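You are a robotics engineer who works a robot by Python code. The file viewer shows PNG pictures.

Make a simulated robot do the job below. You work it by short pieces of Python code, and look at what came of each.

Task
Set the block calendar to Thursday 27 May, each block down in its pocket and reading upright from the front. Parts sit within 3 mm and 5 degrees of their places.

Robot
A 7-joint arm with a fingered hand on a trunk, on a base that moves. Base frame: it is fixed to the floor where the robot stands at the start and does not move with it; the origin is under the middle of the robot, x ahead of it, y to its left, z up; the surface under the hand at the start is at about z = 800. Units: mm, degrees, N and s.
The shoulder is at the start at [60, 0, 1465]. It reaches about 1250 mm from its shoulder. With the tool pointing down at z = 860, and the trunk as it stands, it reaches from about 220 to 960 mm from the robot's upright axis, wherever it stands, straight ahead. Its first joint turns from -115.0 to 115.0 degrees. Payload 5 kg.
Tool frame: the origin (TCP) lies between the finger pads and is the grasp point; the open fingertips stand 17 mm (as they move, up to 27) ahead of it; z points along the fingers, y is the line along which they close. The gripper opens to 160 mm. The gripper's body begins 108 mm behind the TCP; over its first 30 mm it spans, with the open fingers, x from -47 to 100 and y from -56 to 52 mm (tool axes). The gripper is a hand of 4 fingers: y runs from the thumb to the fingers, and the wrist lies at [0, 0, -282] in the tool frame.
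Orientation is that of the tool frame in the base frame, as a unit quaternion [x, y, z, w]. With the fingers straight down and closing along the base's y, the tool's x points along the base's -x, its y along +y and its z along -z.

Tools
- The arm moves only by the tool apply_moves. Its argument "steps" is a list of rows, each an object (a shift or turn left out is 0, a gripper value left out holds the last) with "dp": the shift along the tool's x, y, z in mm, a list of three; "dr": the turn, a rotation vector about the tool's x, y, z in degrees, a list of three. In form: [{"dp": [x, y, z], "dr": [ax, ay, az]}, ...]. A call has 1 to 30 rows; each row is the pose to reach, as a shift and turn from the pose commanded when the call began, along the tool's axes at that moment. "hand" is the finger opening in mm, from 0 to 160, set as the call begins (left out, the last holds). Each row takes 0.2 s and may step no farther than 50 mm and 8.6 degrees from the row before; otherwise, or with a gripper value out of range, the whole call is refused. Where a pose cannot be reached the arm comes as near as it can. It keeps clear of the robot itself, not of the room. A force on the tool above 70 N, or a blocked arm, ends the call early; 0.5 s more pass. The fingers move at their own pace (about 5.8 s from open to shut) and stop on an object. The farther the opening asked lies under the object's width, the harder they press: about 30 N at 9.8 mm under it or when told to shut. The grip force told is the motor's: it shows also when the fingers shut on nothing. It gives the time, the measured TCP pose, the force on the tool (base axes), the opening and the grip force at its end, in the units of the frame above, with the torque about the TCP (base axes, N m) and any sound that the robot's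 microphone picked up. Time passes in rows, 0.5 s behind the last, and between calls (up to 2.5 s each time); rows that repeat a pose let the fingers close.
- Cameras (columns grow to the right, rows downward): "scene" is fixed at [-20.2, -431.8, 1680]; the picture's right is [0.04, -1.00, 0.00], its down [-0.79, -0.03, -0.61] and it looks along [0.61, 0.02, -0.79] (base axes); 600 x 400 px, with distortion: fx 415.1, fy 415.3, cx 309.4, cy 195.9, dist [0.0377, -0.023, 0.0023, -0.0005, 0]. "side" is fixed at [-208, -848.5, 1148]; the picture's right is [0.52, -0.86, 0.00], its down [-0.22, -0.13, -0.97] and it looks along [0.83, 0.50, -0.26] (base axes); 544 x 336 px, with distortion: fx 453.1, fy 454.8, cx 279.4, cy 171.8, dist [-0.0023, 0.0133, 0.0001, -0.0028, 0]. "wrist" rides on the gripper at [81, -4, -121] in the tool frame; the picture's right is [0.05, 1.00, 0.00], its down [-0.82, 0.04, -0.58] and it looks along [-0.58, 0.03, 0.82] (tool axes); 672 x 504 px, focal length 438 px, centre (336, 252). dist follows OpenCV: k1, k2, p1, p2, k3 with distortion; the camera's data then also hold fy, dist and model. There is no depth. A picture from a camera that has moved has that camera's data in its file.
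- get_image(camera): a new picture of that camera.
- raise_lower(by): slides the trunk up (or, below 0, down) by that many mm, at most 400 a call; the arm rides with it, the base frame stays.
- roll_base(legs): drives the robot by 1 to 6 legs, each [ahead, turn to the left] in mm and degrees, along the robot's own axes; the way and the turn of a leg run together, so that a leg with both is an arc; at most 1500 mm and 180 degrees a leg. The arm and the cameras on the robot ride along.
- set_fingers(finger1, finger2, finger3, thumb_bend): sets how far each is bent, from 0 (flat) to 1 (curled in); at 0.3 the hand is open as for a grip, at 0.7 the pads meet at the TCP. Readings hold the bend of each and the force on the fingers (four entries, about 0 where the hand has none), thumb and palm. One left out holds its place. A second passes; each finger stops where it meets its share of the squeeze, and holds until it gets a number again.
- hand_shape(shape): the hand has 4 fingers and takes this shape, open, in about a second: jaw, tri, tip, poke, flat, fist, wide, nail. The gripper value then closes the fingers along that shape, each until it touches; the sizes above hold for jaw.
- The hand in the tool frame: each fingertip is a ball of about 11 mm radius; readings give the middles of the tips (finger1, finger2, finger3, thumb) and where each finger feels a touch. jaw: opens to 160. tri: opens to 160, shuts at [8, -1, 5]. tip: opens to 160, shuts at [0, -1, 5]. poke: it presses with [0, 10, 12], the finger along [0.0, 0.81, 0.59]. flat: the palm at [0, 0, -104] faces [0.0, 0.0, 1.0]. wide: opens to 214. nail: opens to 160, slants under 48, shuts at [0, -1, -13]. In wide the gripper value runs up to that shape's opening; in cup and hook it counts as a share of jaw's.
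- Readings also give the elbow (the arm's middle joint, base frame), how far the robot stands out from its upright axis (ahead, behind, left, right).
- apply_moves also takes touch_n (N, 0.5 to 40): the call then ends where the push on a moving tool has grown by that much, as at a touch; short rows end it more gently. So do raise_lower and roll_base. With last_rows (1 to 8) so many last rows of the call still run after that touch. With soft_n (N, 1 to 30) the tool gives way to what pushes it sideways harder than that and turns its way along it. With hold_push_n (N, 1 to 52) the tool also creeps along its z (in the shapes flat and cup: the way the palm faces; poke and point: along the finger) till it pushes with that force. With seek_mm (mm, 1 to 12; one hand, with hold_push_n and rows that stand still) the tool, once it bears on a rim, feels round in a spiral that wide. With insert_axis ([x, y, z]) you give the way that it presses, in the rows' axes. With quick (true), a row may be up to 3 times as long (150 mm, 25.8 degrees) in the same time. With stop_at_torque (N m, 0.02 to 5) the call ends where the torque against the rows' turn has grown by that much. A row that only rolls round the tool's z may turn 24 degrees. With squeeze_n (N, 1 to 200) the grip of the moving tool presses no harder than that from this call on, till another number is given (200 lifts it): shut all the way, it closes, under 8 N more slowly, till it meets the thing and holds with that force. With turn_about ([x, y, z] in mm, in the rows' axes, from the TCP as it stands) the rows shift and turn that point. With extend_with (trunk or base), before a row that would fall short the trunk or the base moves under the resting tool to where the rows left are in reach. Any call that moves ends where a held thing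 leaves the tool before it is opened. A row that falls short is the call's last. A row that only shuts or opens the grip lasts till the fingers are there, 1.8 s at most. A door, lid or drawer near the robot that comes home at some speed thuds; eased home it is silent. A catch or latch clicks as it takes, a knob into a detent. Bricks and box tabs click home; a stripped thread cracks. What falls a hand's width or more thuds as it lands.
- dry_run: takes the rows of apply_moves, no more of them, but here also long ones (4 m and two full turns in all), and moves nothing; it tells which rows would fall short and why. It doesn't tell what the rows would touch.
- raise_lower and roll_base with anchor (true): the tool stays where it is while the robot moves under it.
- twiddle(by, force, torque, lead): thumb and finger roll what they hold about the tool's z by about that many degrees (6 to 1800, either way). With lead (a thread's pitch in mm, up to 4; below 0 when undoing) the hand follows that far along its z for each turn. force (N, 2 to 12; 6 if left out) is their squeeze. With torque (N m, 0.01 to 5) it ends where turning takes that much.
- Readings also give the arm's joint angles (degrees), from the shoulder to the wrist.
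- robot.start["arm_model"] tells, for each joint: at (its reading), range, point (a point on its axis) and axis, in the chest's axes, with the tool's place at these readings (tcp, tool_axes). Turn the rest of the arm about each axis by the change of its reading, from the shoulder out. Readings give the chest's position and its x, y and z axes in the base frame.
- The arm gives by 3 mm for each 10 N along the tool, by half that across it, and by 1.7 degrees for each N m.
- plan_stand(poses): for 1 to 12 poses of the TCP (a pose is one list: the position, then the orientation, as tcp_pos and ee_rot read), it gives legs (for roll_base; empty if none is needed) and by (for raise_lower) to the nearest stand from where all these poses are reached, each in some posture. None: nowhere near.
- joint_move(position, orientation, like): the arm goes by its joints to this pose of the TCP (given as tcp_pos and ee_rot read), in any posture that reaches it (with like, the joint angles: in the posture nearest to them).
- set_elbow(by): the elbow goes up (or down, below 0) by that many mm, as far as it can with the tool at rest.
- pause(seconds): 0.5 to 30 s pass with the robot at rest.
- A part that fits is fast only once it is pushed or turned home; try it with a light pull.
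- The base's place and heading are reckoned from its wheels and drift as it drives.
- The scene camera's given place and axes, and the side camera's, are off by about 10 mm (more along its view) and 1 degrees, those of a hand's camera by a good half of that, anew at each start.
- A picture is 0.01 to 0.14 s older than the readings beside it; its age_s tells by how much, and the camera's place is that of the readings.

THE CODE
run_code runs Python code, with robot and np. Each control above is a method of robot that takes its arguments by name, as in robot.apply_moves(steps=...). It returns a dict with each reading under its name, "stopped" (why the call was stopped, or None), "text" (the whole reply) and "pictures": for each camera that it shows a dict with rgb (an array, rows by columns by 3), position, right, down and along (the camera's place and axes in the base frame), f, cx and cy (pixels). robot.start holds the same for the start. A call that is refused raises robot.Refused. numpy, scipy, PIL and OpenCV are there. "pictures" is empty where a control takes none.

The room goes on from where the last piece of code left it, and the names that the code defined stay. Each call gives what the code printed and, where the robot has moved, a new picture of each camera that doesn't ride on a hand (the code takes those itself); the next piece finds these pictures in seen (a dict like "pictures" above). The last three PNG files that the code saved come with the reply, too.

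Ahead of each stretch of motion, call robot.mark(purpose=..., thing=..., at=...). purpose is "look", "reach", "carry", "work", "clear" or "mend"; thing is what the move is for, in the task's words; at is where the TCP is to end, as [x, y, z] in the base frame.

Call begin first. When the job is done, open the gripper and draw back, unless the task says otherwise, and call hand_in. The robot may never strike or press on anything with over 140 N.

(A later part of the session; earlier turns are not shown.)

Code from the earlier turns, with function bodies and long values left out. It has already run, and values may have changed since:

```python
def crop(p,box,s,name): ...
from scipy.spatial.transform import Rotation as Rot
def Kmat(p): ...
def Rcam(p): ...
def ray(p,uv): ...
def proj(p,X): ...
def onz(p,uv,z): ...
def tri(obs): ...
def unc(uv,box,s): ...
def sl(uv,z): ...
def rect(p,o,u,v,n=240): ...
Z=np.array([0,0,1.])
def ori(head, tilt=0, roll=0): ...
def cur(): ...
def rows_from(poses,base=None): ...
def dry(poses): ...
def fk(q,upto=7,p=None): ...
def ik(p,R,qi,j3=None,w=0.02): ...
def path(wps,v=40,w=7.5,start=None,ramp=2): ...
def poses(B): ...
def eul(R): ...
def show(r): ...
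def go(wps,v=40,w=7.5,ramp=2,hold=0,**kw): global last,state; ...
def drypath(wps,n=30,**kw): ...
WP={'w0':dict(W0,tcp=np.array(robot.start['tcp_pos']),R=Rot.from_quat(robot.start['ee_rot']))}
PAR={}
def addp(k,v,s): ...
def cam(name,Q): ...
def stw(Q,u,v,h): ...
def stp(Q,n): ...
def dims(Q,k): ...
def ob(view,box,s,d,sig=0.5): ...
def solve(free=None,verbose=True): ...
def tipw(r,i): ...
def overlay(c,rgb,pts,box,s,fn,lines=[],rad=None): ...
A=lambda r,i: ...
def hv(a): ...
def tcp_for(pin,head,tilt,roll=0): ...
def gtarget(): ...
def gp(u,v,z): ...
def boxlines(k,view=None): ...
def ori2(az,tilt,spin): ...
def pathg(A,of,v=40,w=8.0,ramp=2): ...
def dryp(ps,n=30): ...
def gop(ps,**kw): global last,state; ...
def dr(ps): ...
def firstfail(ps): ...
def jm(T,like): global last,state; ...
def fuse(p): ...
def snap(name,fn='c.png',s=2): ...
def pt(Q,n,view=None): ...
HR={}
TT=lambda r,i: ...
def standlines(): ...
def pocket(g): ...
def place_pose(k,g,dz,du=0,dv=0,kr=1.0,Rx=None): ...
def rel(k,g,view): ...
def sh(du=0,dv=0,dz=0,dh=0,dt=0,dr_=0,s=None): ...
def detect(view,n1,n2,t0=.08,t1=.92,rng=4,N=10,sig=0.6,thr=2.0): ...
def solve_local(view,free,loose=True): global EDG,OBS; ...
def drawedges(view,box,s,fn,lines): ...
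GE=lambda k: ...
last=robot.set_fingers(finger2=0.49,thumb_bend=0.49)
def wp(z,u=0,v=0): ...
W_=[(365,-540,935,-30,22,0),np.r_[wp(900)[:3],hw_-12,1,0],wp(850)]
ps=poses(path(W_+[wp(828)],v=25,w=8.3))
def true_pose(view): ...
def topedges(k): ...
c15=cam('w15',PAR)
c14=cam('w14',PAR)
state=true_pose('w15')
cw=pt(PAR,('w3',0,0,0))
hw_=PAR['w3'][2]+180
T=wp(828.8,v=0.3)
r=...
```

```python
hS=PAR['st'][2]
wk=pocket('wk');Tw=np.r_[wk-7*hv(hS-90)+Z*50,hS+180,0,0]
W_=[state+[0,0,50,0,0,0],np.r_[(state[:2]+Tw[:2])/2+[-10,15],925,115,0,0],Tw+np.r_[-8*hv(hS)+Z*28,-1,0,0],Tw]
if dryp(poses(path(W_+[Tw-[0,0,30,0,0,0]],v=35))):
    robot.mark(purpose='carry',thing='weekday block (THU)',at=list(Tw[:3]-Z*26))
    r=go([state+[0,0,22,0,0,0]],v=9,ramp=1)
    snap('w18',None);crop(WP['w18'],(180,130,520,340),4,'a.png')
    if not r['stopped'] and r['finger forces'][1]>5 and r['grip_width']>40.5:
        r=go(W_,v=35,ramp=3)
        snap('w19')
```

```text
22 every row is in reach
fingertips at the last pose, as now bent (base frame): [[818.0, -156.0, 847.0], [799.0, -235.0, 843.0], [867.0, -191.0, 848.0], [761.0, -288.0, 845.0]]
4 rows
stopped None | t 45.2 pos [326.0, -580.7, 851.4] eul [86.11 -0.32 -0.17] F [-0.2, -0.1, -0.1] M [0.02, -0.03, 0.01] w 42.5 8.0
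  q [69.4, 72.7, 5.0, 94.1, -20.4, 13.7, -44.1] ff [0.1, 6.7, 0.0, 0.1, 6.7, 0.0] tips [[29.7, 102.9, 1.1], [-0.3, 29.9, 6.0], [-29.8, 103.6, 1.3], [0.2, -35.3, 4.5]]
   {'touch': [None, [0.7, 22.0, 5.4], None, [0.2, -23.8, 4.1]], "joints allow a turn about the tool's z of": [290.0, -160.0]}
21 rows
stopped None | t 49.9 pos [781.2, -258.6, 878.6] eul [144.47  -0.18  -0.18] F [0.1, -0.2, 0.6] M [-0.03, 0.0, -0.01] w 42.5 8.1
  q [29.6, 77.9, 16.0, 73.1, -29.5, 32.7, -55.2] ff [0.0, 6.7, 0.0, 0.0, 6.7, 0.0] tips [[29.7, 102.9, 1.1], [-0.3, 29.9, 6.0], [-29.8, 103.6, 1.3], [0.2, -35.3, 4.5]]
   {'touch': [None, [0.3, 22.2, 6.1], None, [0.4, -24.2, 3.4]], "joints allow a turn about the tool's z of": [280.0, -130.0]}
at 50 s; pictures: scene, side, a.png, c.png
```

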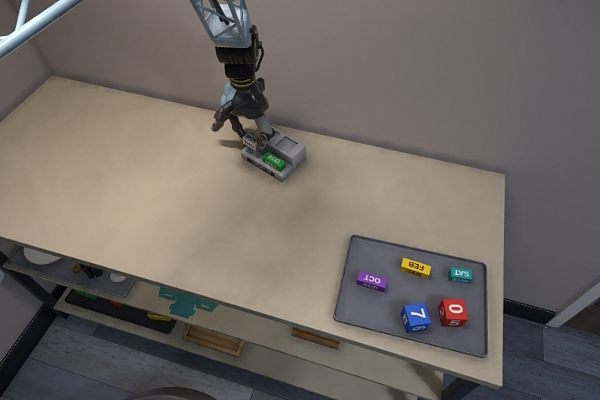

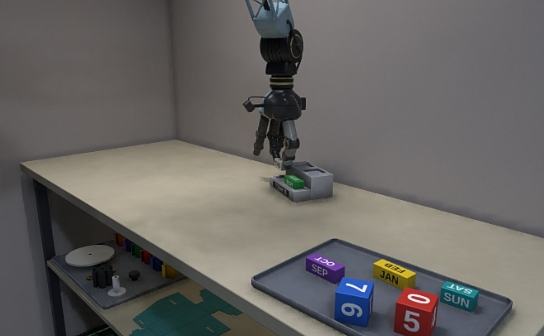

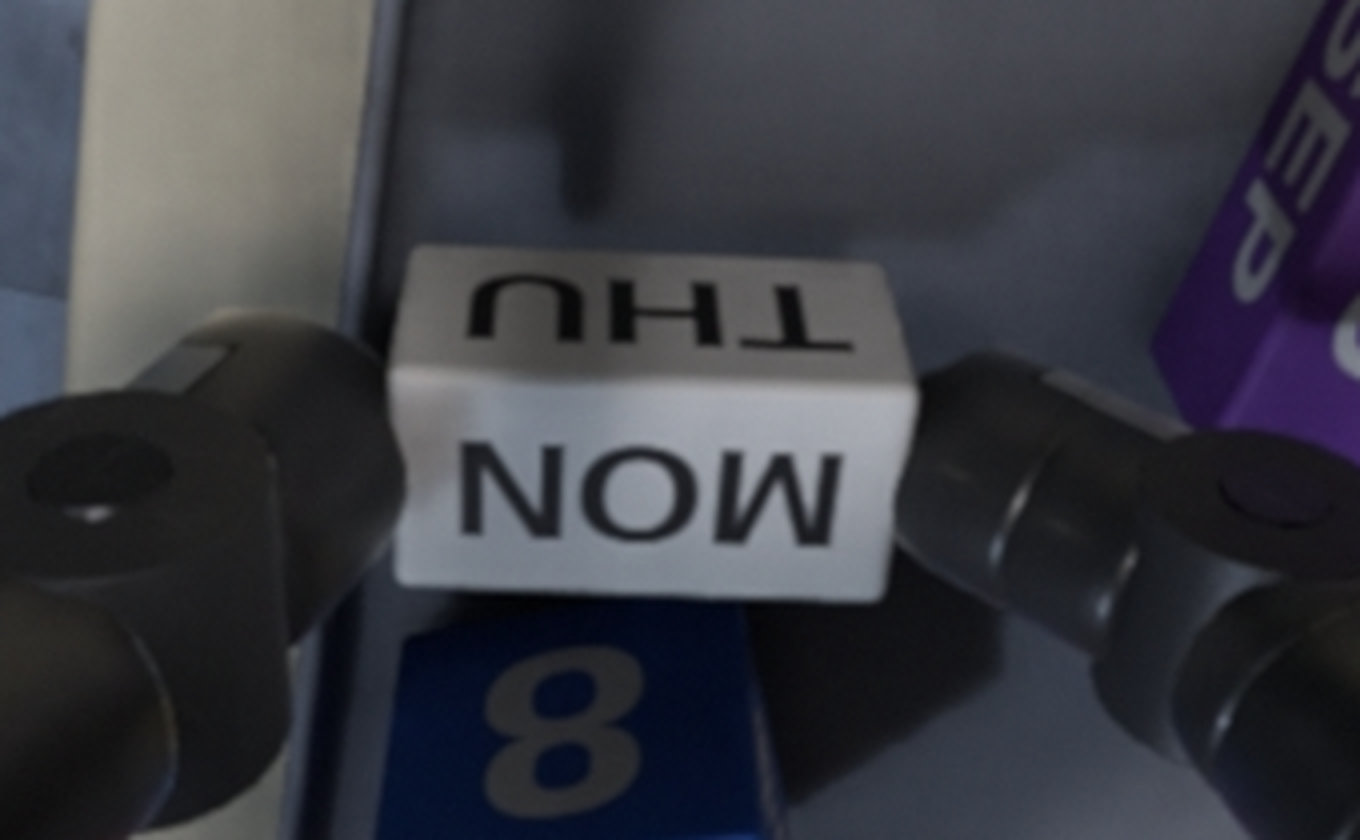

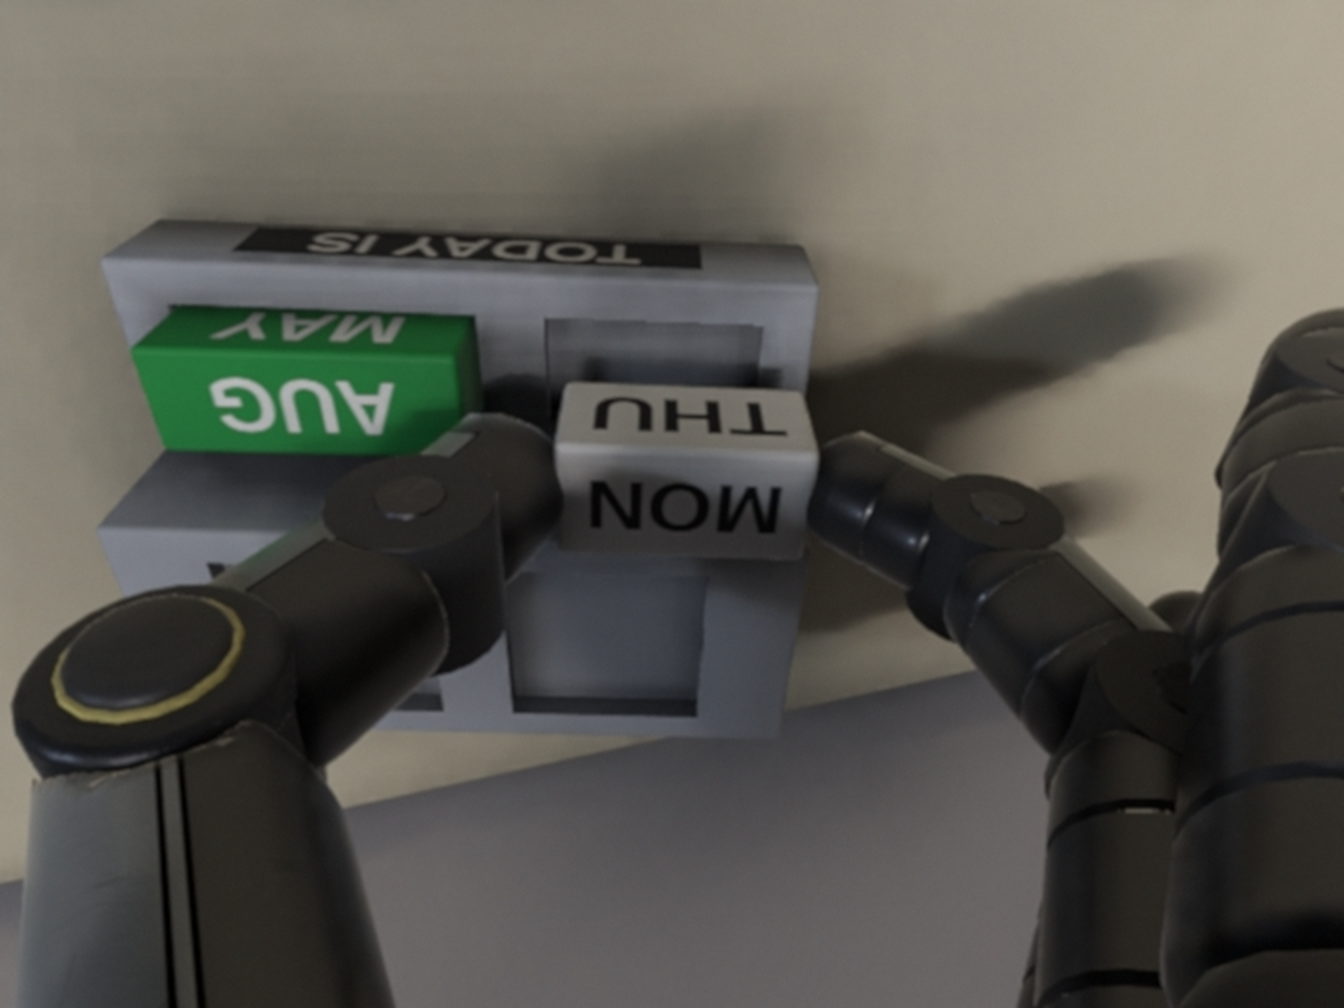

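```python
ob('w19',(0,0),2,[('bot.FR',(161,220)),('lo.FR',(101,259)),('bot.FL',(802,245)),('lo.FL',(820,289)),('mo.FR',(169,304)),('wk.FR',(545,317)),('wk.FL',(763,326)),('up.FR',(98,526)),('up.BL',(779,738)),('c1.BR',(512,713)),('c1.BL',(697,717)),('c2.BL',(443,711)),('c2.FR',(206,562)),('c1.FL',(709,576))],0.5)
HR['wH']=ori(180,0).inv();addp('wH',[0,-1,14,0,0,0],[3,3,1.0,.5,.5,1])
wh=[(('wH',-1,-1,-1),(413,242)),(('wH',-1,1,-1),(883,263)),(('wH',-1,-1,1),(386,368)),(('wH',-1,1,1),(921,388)),(('wH',1,-1,1),(394,586)),(('wH',1,1,1),(887,604))]
ob('w19',(180,130),4,wh,0.7)
solve()
print(state,true_pose('w19'));rel('wH','wk','w19')
overlay(cam('w19',PAR),WP['w19']['rgb'],[],(40,100,490,390),3,'c.png',standlines()+boxlines('wH','w19'))
```

```text
D pts rms 0.45 max 1.69
S pts rms 0.32 max 1.06
w1 pts rms 0.34 max 1.42
w10 pts rms 0.41 max 1.45
w13 pts rms 0.5 max 1.69
w14 pts rms 0.67 max 2.55
w15 edge rms 0.52
w19 pts rms 0.57 max 1.68
w2 pts rms 0.68 max 2.19
w3 pts rms 1.02 max 2.89
w4 pts rms 0.72 max 2.14
w7 pts rms 0.68 max 1.59
w8 pts rms 0.74 max 1.34
w9 pts rms 0.52 max 1.94
S [-1.   -2.4   6.48 -0.2   0.95  0.1 ] +- [3.22 2.68 1.57 0.15 0.18 0.09]
D [ 4.94 -7.51  0.49 -0.17 -0.06 -0.1 ] +- [1.86 1.69 2.57 0.1  0.11 0.17]
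W [-3.68 -4.23 -9.75  0.03  0.02  0.37] +- [0.33 0.31 0.51 0.07 0.08 0.09]
z [802.73   0.57] +- [0.66 0.72]
st [ 736.23 -285.81  -35.29] +- [0.42 0.32 0.11]
sd [ 74.26  45.61 106.72  25.32  56.69   9.32  34.7   54.21  99.38  63.38 -16.57  -1.97   8.29  53.41   4.38   5.44] +- [0.18 0.18 0.31 0.29 0.32 0.14 0.2  0.2  0.29 0.18 0.17 0.21 0.08 0.15 0.42 0.34]
bd [43.34 23.26 63.85 45.97] +- [0.16 0.09 0.22 0.23]
g [ 487.02 -582.96  173.06] +- [0.67 0.44 0.33]
y [ 443.81 -661.06  162.65] +- [0.65 0.58 0.22]
p [ 406.22 -558.09  164.57] +- [0.55 0.44 0.18]
w [ 329.66 -572.01  -93.77] +- [0.79 0.66 0.83]
b [ 323.02 -644.47  -78.8 ] +- [0.78 0.67 0.58]
r [ 337.15 -724.68    1.6 ] +- [0.91 0.8  0.68]
t [ 470. -750.  176.] +- [50. 50. 20.]
g2 [ 452.98 -542.9   171.43] +- [0.61 0.44 0.25]
gH [-0.5   0.11 13.44  0.87  0.43  0.64] +- [0.38 0.22 0.6  0.47 0.48 0.31]
gH2 [-0.03 -0.1  12.76  0.67  0.39  0.57] +- [0.4 0.4 0.4 1.  3.  1. ]
w3 [ 326.88 -581.56  -93.9 ] +- [0.37 0.39 0.38]
b3 [ 319.23 -654.06  -80.49] +- [0.42 0.53 0.35]
r3 [ 333.34 -734.19  -91.41] +- [0.52 0.74 0.6 ]
p3 [ 403.8  -568.67  164.07] +- [0.36 0.32 0.2 ]
y3 [ 439.99 -671.5   162.27] +- [0.45 0.53 0.27]
wH [-0.96 -1.48 12.67 -0.09 -0.24 -0.03] +- [0.48 0.24 0.74 0.39 0.42 0.35]
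[ 781.59 -260.22  877.68  144.69    0.      0.  ] [ 781.42 -259.51  878.42  144.48   -0.15   -0.14]
bottom centre (right,back,up) [-6.17  0.75 26.08] yaw -0.27 right end up -0.05 back up 0.39
at 50 s; pictures: c.png
```

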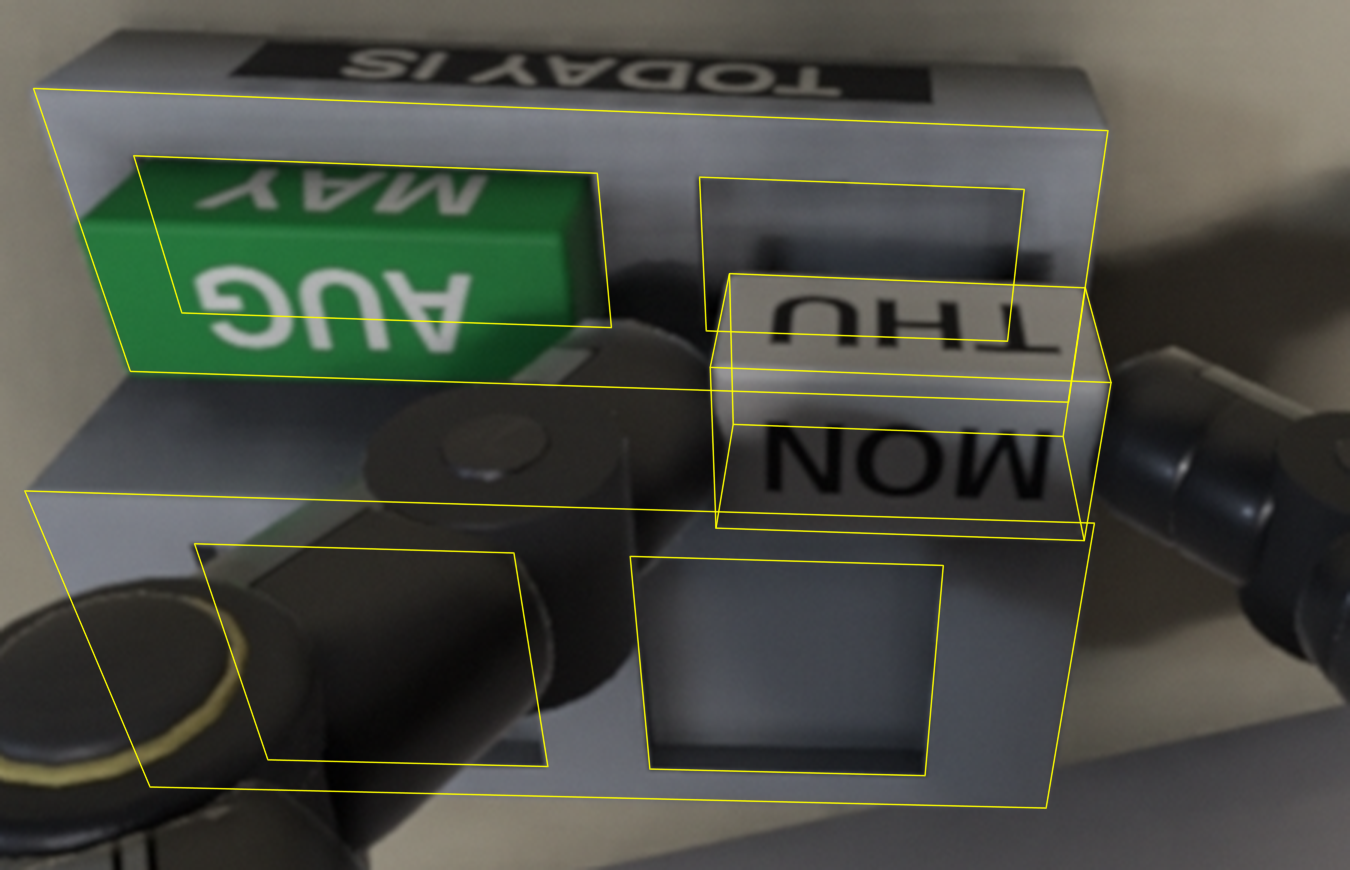

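```python
state=true_pose('w19');hS=PAR['st'][2]
r=go([sh(-6,-1,-9,.2),sh(-8,-1.2,-23,.25,.15,.1)],v=6,ramp=1,touch_n=3)
snap('w20',None)
SE2=[('lo.FL','lo.FR'),('up.BL','up.BR',.03,.6),('c1.BL','c1.BR'),('up.FL','up.BL'),('up.FL','up.FR',.78,.97),('lo.FL','lo.BL',.05,.3),('lo.FR','lo.BR',.05,.3),('c1.FL','c1.BL'),('up.FR','up.BR',.03,.25)]
ob('w20',(180,130),4,wh,0.7)
for rng in(5,2):
    for e in SE2:detect('w20',*e,rng=rng,N=6)
    solve_local('w20',['ew20'])
print(PAR['ew20']);rel('wH','wk','w20')
drawedges('w20',(0,100,450,440),3,'c.png',standlines()+boxlines('wH','w20'))
crop(WP['w20'],(190,140,440,300),5,'b.png')
```

```text
6 rows
stopped None | t 51.5 pos [784.2, -253.1, 854.9] eul [144.98   0.18   0.18] F [0.7, -0.3, -0.4] M [0.0, 0.01, 0.01] w 42.5 7.4
  q [28.6, 80.7, 15.8, 70.3, -29.6, 33.2, -55.4] ff [0.1, 6.6, 0.1, 0.1, 6.8, 0.0] tips [[29.7, 102.9, 1.1], [-0.3, 29.9, 6.0], [-30.1, 103.3, 2.4], [0.2, -35.3, 4.5]]
   {'touch': [None, [-0.1, 22.5, 6.2], None, [-0.4, -24.4, 4.2]], "joints allow a turn about the tool's z of": [280.0, -130.0]}
w20 pts rms 0.49 max 0.9
w20 edge rms 1.29
w20 pts rms 0.49 max 0.93
w20 edge rms 0.51
[-0.22 -0.22 -0.35  0.13  0.05  0.05]
bottom centre (right,back,up) [-13.72  -0.81   1.84] yaw 0.26 right end up 0.17 back up -0.09
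at 51 s; pictures: scene, side, c.png, b.png
```

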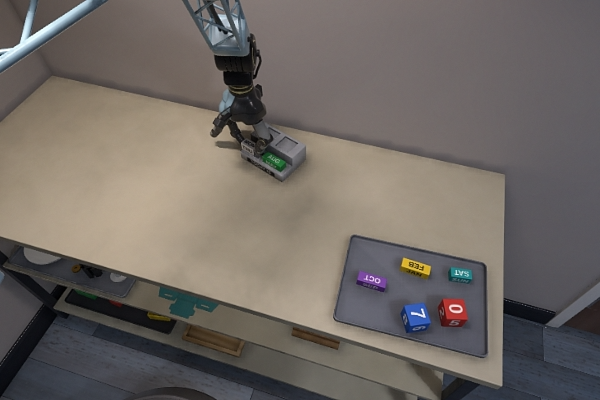

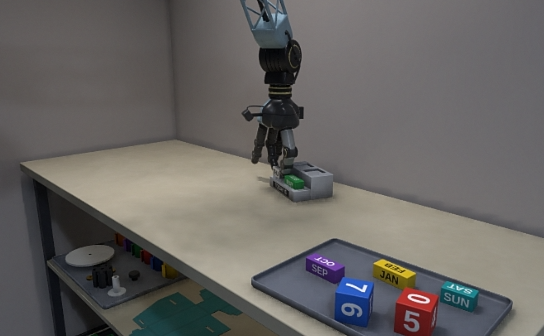

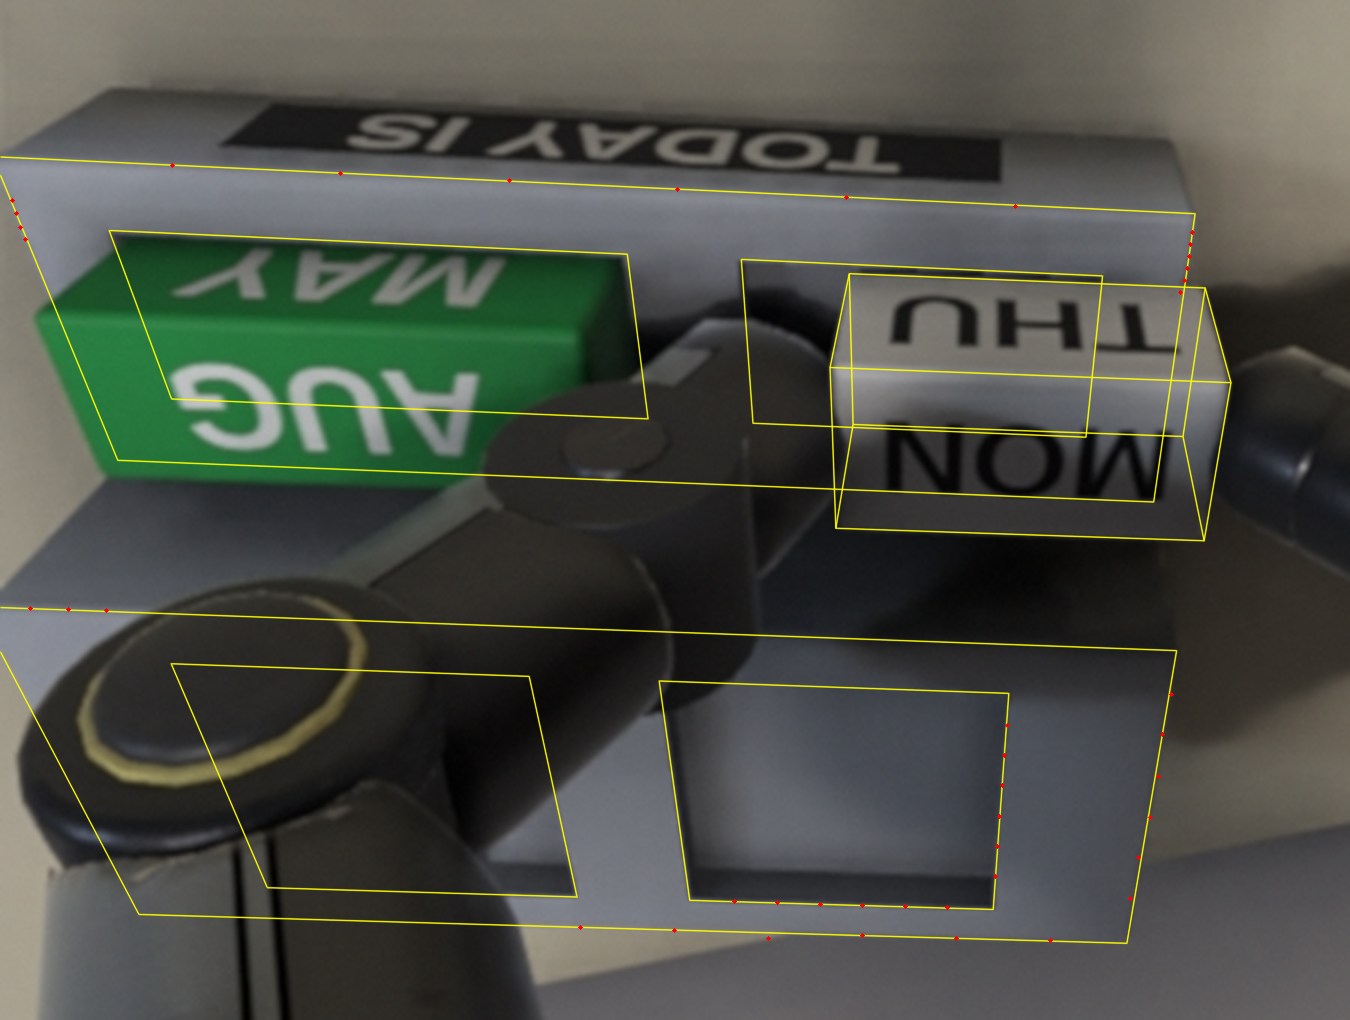

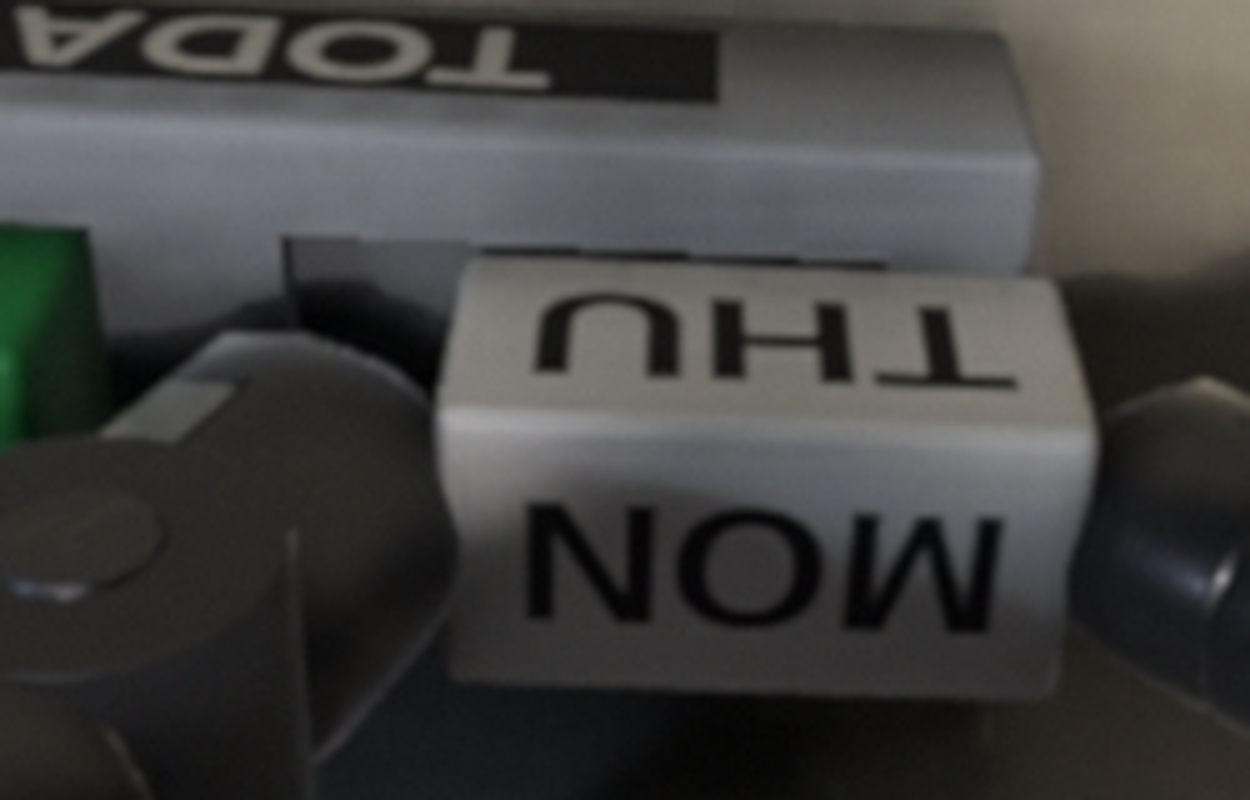

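```python
state=true_pose('w20')
r=go([sh(0,.6,-2.2,-.15)],v=1.2,ramp=0,touch_n=2.5)
snap('w21',None)
crop(WP['w21'],(190,140,440,300),5,'b.png')
ob('w21',(180,130),4,wh,0.7)
for rng in(5,2):
    for e in SE2:detect('w21',*e,rng=rng,N=6)
    solve_local('w21',['ew21'])
print(PAR['ew21']);rel('wH','wk','w21')
```

```text
2 rows
stopped None | t 52.1 pos [785.9, -252.9, 854.7] eul [144.98   0.18   0.18] F [-0.4, 0.1, 0.5] M [0.0, -0.01, 0.02] w 42.5 8.2
  q [28.6, 80.8, 15.8, 70.1, -29.6, 33.2, -55.5] ff [0.1, 6.6, 0.1, 0.0, 6.9, 0.0] tips [[29.7, 102.9, 1.1], [-0.3, 29.9, 6.0], [-30.1, 103.3, 2.4], [0.2, -35.3, 4.5]]
   {'touch': [None, [-0.7, 21.9, 6.7], None, [-0.3, -24.2, 3.5]], "joints allow a turn about the tool's z of": [280.0, -130.0]}
w21 pts rms 0.49 max 0.93
w21 edge rms 1.45
w21 pts rms 0.49 max 0.92
w21 edge rms 0.38
[-0.   -0.64 -1.48  0.09  0.05  0.1 ]
bottom centre (right,back,up) [-13.34  -0.33   0.55] yaw 0.29 right end up 0.22 back up -0.07
at 52 s; pictures: scene, side, b.png
```

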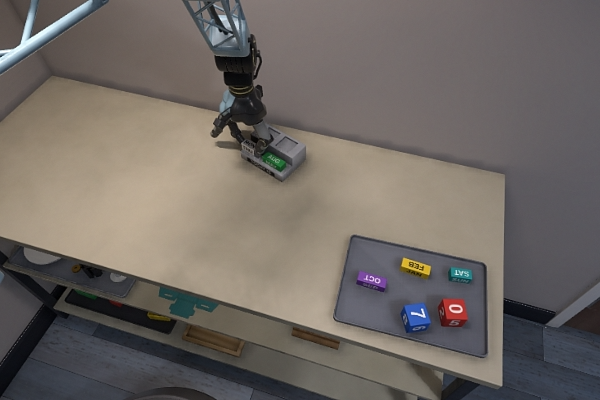

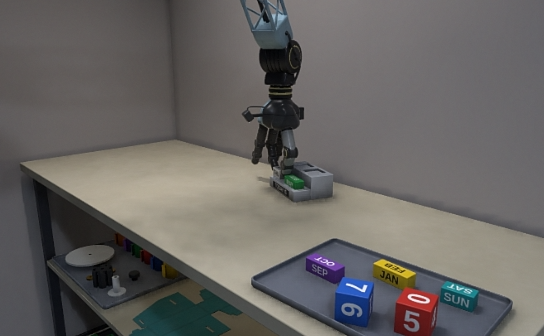

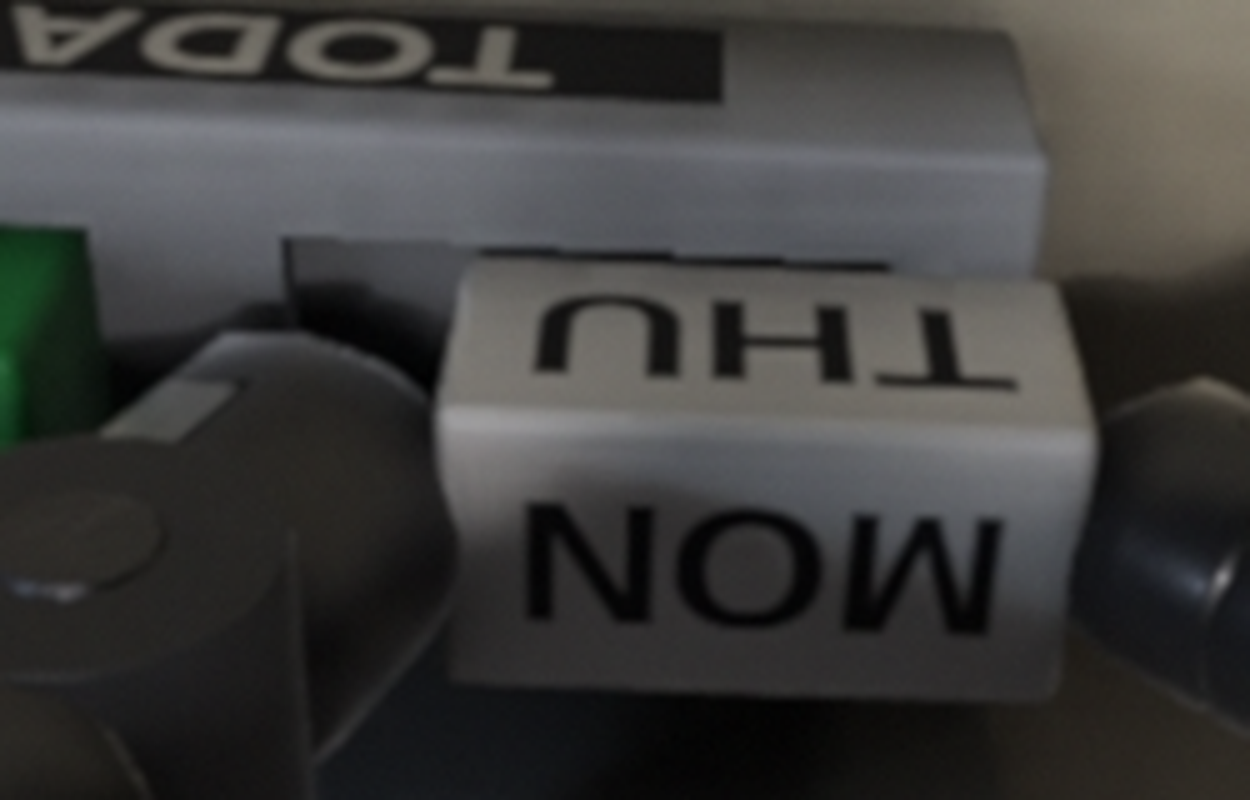

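```python
state=true_pose('w21')
r=go([state],hold=1,hand=52)
snap('w22',None)
crop(WP['w22'],(190,140,470,300),5,'b.png')
def suv(X):
    d=np.array(X)-stw(PAR,0,0,0);return np.array([d@hv(hS-90),d@hv(hS),X[2]])
print([suv(state[:3]+ori(*state[3:]).apply(t)) for t in last['fingertips']])
```

```text
2 rows
stopped None | t 53.5 pos [785.9, -252.4, 852.4] eul [144.98   0.18   0.18] F [-0.7, 0.9, 0.1] M [0.01, 0.02, -0.04] w 52.1 0.0
  q [28.6, 80.9, 15.8, 70.1, -29.6, 33.2, -55.5] ff [0.1, 0.0, 0.0, 0.0, 0.1, 0.0] tips [[30.5, 100.1, 2.5], [-0.9, 35.0, 6.0], [-29.7, 106.2, -0.4], [0.9, -38.7, 4.3]]
   {'mean force': [0.06, -0.07, 0.3], "joints allow a turn about the tool's z of": [280.0, -130.0]}
[array([-154.78,  -10.29,  850.33]), array([-89.85,  21.46, 846.82]), array([-161.23,   49.89,  852.9 ]), array([-16.15,  20.08, 848.69])]
at 54 s; pictures: scene, side, b.png
```

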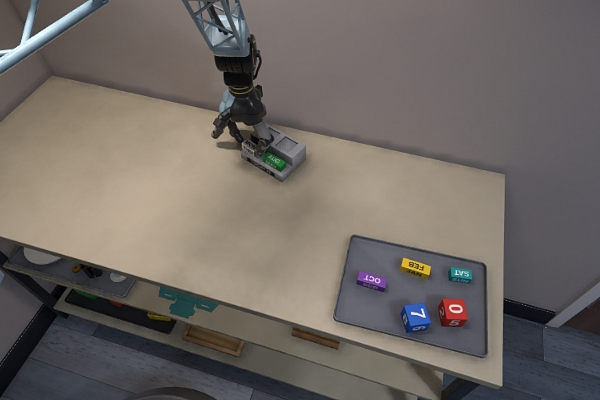

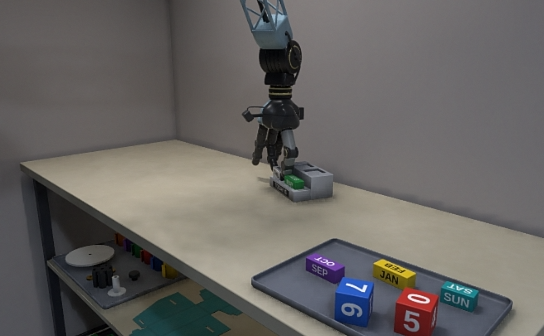

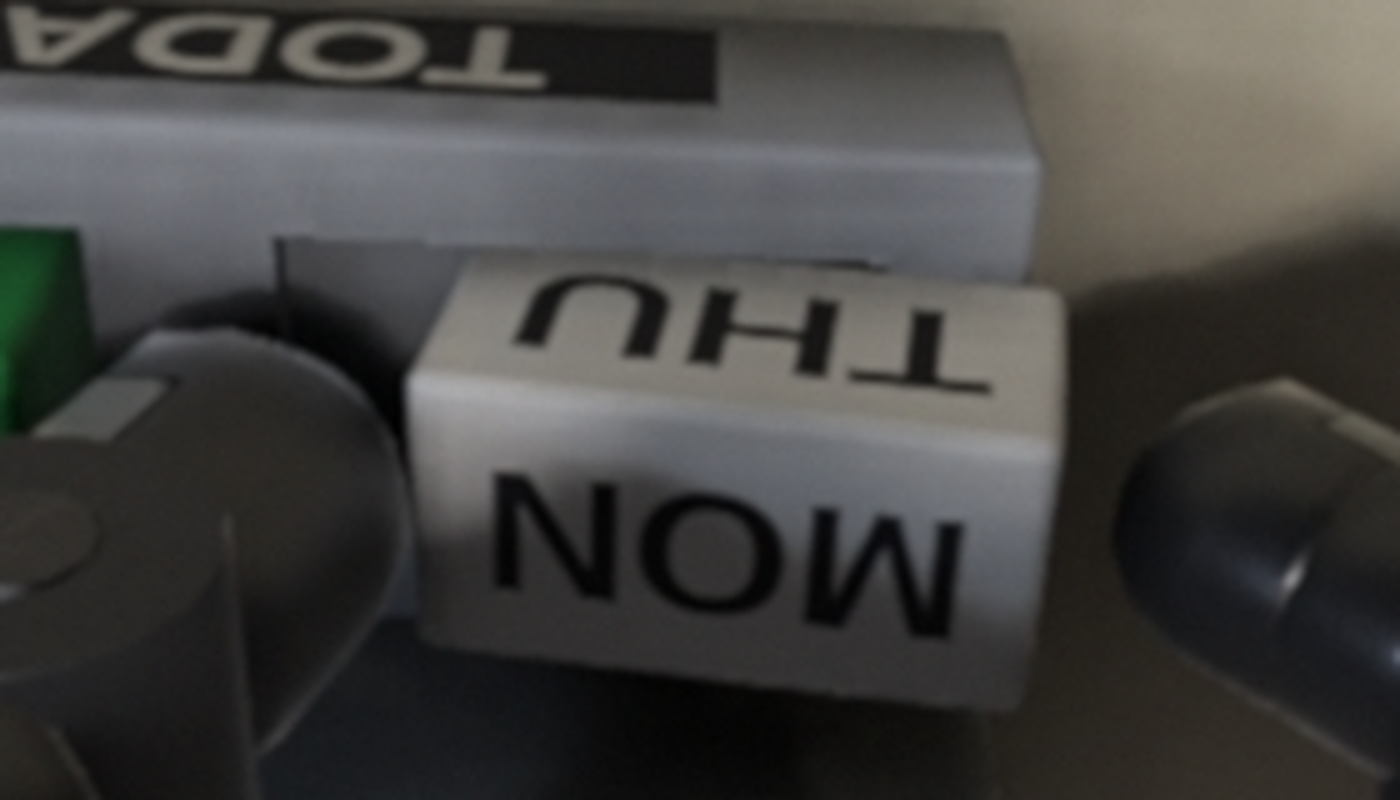

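```python
FT=np.array([-0.3,35.5,6.0]);TH=np.array([0.3,-38.5,4.2])
def fpose(u,z,roll,v=22.0):
    X=stw(PAR,u,v,0);X[2]=z;return np.r_[X-ori(hS+180,0,roll).apply(FT),hS+180,0,roll]
sg=1 if ori(hS+180,0,15).apply(TH)[2]>0 else -1
W_=[fpose(-89.5,844.5,15*sg),fpose(-69.7,843.5,15*sg)]
for w in W_:print(w,suv(w[:3]+ori(*w[3:]).apply(TH)),suv(w[:3]+ori(*w[3:]).apply([30,100,2.5])))
if dryp(poses(path(W_,v=4,w=5,ramp=1))):
    robot.mark(purpose='work',thing='weekday block (THU)',at=list(W_[-1][:3]))
    r=go(W_,v=4,w=5,ramp=1,touch_n=4)
    snap('w23',None)
    crop(WP['w23'],(130,110,490,330),4,'b.png')
```

```text
[ 786.73 -252.02  859.48  144.71    0.     15.  ] [-18.49  21.4  865.39] [-152.71   -8.3   831.19]
[ 775.29 -268.18  858.48  144.71    0.     15.  ] [  1.31  21.4  864.39] [-132.91   -8.3   830.19]
9 every row is in reach
fingertips at the last pose, as now bent (base frame): [[807.0, -172.0, 830.0], [795.0, -241.0, 844.0], [860.0, -202.0, 832.0], [753.0, -299.0, 865.0]]
9 rows
stopped None | t 55.6 pos [776.1, -267.2, 858.1] eul [144.27  -0.25  15.01] F [0.5, 0.7, 0.0] M [0.01, -0.05, -0.02] w 52.4 0.1
  q [18.8, 81.7, 6.2, 65.8, -31.8, 41.7, -46.4] ff [0.0, 0.5, 0.1, 0.0, 0.0, 0.0] tips [[29.6, 122.7, -12.7], [-0.1, 37.2, 6.3], [-29.5, 124.6, -14.7], [0.9, -38.7, 4.3]]
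   {'touch': [None, [0.1, 27.4, 9.4], None, None], "joints allow a turn about the tool's z of": [270.0, -140.0]}
at 56 s; pictures: scene, side, b.png
```

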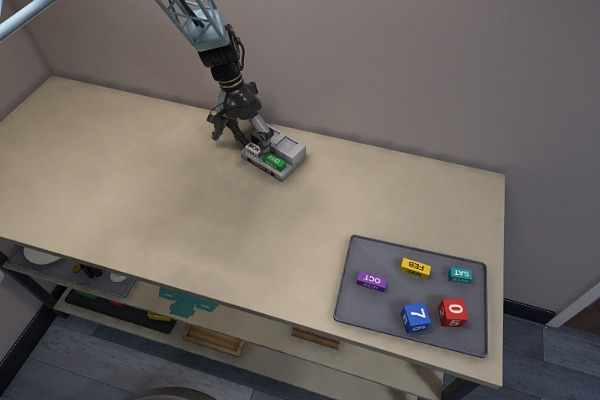

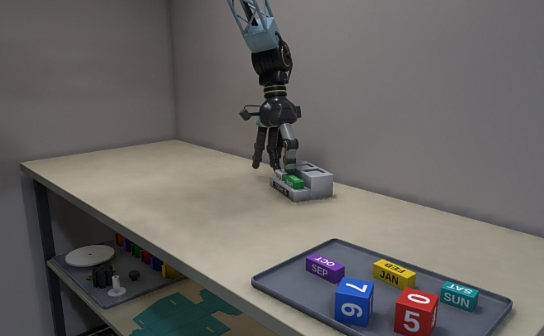

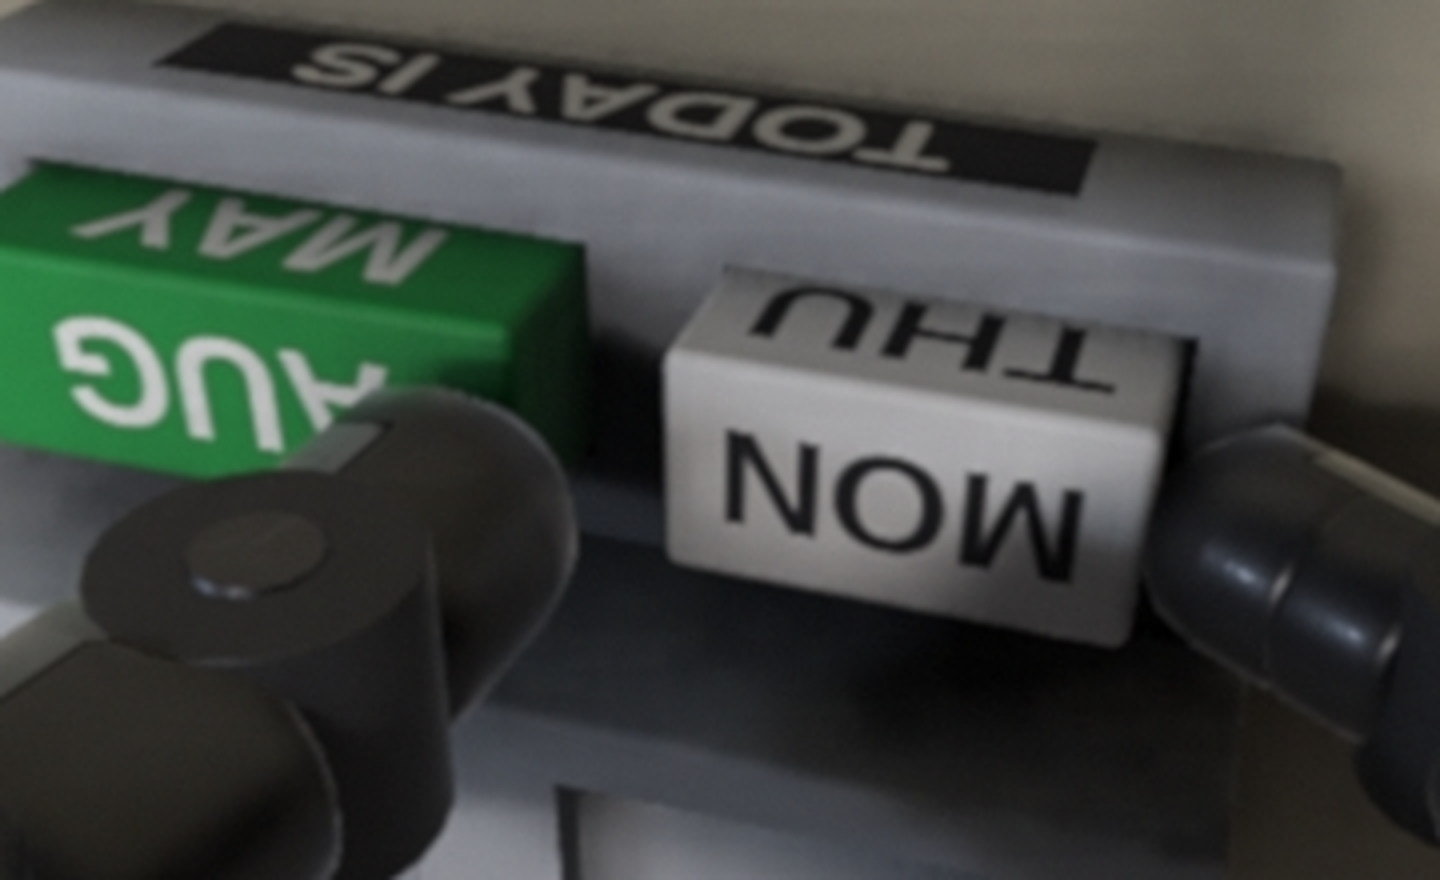

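```python
cb=pt(PAR,('b3',0,0,0));hb=PAR['b3'][2]
PIN=np.array([0,-1,5.2])
def bp(u,z,v=0):return tcp_for(cb+u*hv(hb)+z*Z+v*hv(hb-90),hb,-32)
Wc=[fpose(-77,846,15),fpose(-78,872,11,v=19),fpose(-72,905,4,v=0)]
Wb=[np.r_[610,-400,945,60,0,0],np.r_[400,-620,935,-45,-20,0],bp(22,75)]
ok=dryp(poses(path(Wc+Wb+[bp(4,6)],v=35,w=8.4)))
if ok:
    robot.mark(purpose='clear',thing='weekday block (THU)',at=list(Wc[-1][:3]))
    r=go(Wc,v=20,ramp=2)
    snap('w24',None);crop(WP['w24'],(60,90,460,390),3,'b.png')
    print(len(path(Wb,v=35,w=8.5,ramp=1)))
```

```text
34 would fall short: row 23, 24, 25, 26, 27, 28, 29, 30 (row 23: joint 7 at its end (1 is at the shoulder); short by 5.0 mm and 73.0 degrees; another posture of the arm reaches the last pose; with extend_with the robot looks for a place from which the rows are in reach)
fingertips at the last pose, as now bent (base frame): [[202.0, -710.0, 830.0], [281.0, -661.0, 830.0], [192.0, -661.0, 863.0], [356.0, -650.0, 832.0]]
at 56 s; pictures: scene, side
```

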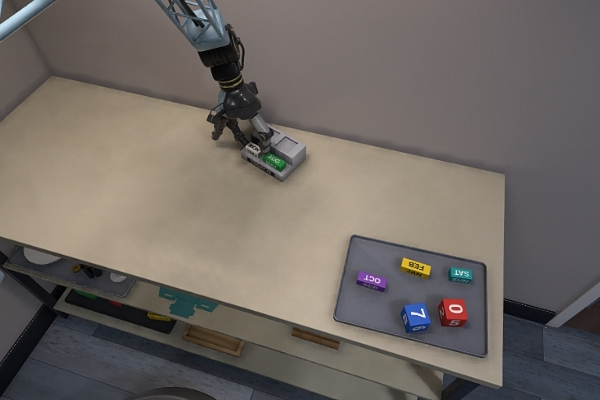

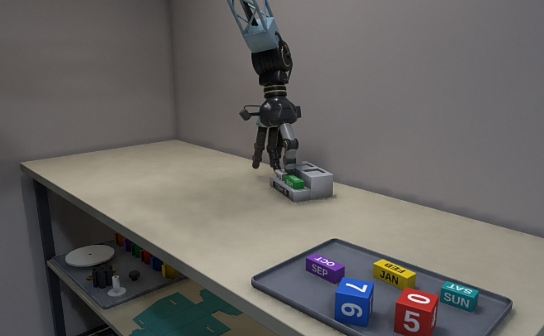

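```python
def rows_from(poses,base=None):
    p0,R0=base or cur();out=[];prev=np.zeros(3)
    for p,R in poses:
        v=(R0.inv()*R).as_rotvec(degrees=True);n=np.linalg.norm(v)
        if n>1:
            v2=v*(1-360/n)
            if np.linalg.norm(v2-prev)<np.linalg.norm(v-prev):v=v2
        prev=v;out.append({'dp':[float(x) for x in R0.inv().apply(np.array(p)-p0)],'dr':[float(x) for x in v]})
    return out
ok=dryp(poses(path(Wc+Wb+[bp(4,6)],v=35,w=8.4)))
robot.mark(purpose='clear',thing='weekday block (THU)',at=list(Wc[-1][:3]))
r=go(Wc,v=20,ramp=2)
snap('w24',None);crop(WP['w24'],(60,90,460,390),3,'b.png')
print(len(path(Wb,v=35,w=8.5,ramp=1)))
```

```text
34 every row is in reach
fingertips at the last pose, as now bent (base frame): [[202.0, -710.0, 830.0], [281.0, -661.0, 830.0], [192.0, -661.0, 863.0], [356.0, -650.0, 832.0]]
6 rows
stopped None | t 57.3 pos [759.7, -253.2, 913.3] eul [144.67  -0.53   3.92] F [-0.1, -0.5, 1.0] M [0.02, -0.01, 0.05] w 52.4 0.1
  q [26.3, 72.5, 12.0, 79.6, -30.0, 32.1, -51.2] ff [0.0, 0.1, 0.1, 0.1, 0.0, 0.1] tips [[31.0, 121.9, -12.9], [-0.1, 37.2, 6.3], [-29.5, 124.6, -14.7], [0.9, -38.7, 4.3]]
   {"joints allow a turn about the tool's z of": [280.0, -140.0]}
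29
at 57 s; pictures: scene, side, b.png
```

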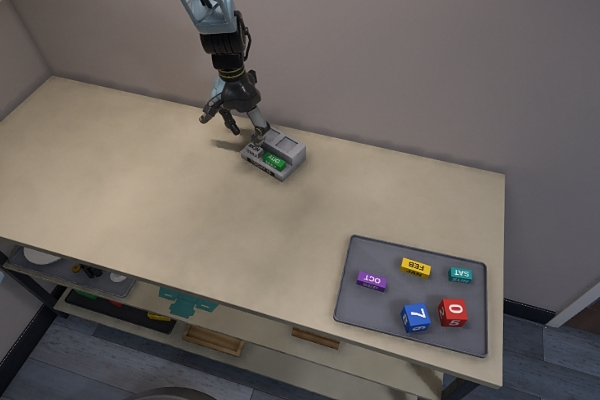

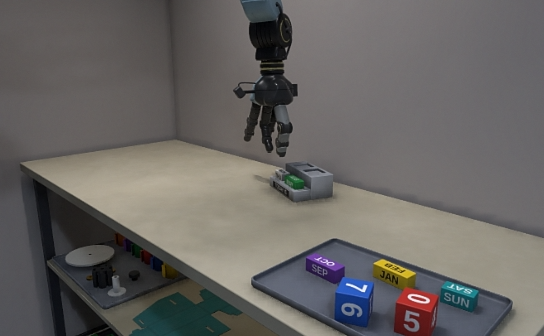

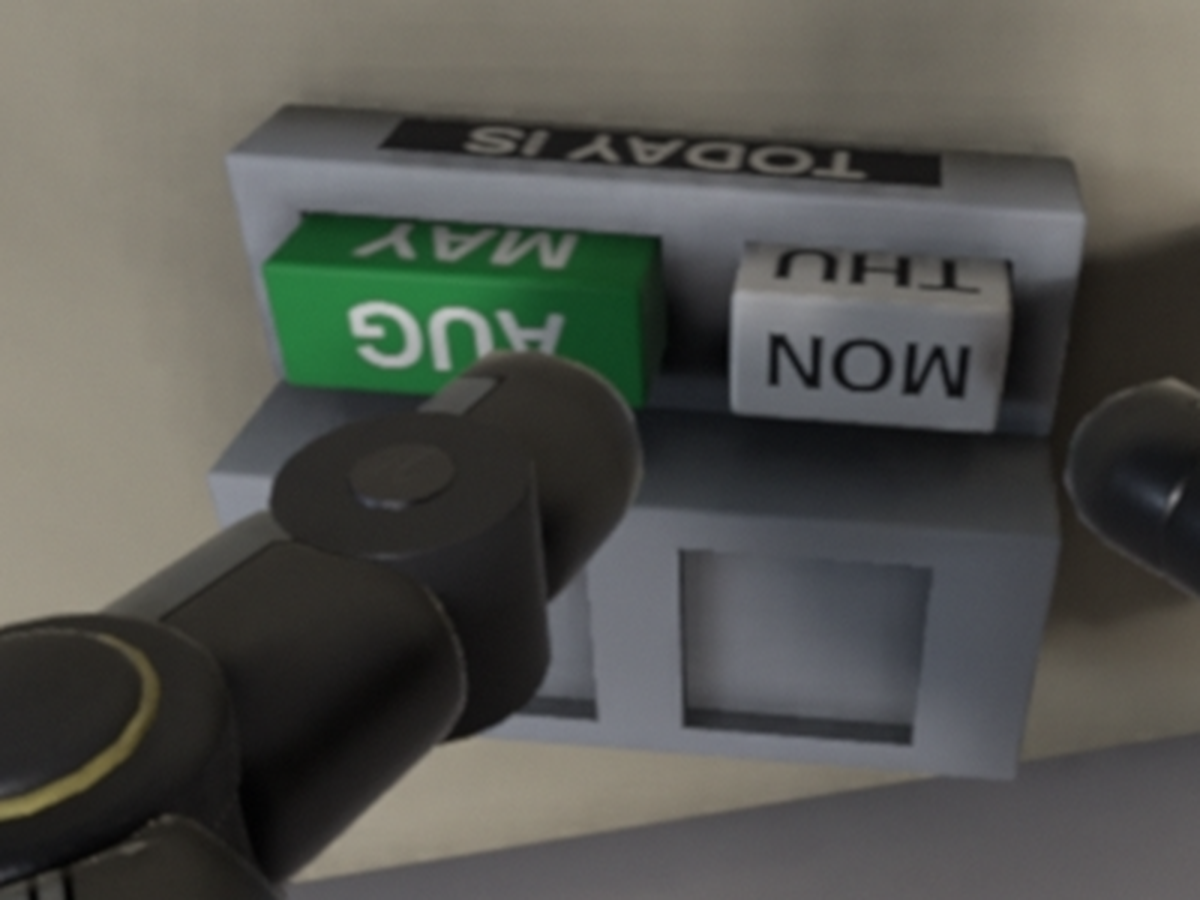

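```python
state=true_pose('w24')
robot.mark(purpose='reach',thing='digit block 7',at=list(bp(4,6)[:3]))
try:
    r=go(Wb,v=35,w=8.3,ramp=1,hand=66)
    p=snap('w25',None)
    overlay(cam('w25',PAR),p['rgb'],[tipw(last,1),tipw(last,3)],(0,0,672,504),2,'c.png',sum([boxlines(k+'3') for k in 'brp'],[]),rad=11)
except robot.Refused as e:print('refused',e)
```

```text
29 rows
stopped None | t 63.6 pos [320.7, -679.0, 906.3] eul [-80.83 -32.08  -0.49] F [0.8, 0.9, -0.3] M [0.01, 0.0, 0.0] w 65.7 0.0
  q [60.9, 92.9, -28.9, 41.1, 35.3, 84.2, 87.2] ff [0.0, 0.1, 0.1, 0.0, 0.1, 0.0] tips [[31.0, 121.9, -12.9], [-0.7, 42.9, 6.6], [-29.5, 124.6, -14.7], [0.5, -44.8, 3.5]]
   {"joints allow a turn about the tool's z of": [90.0, -280.0]}
at 64 s; pictures: scene, side, c.png
```

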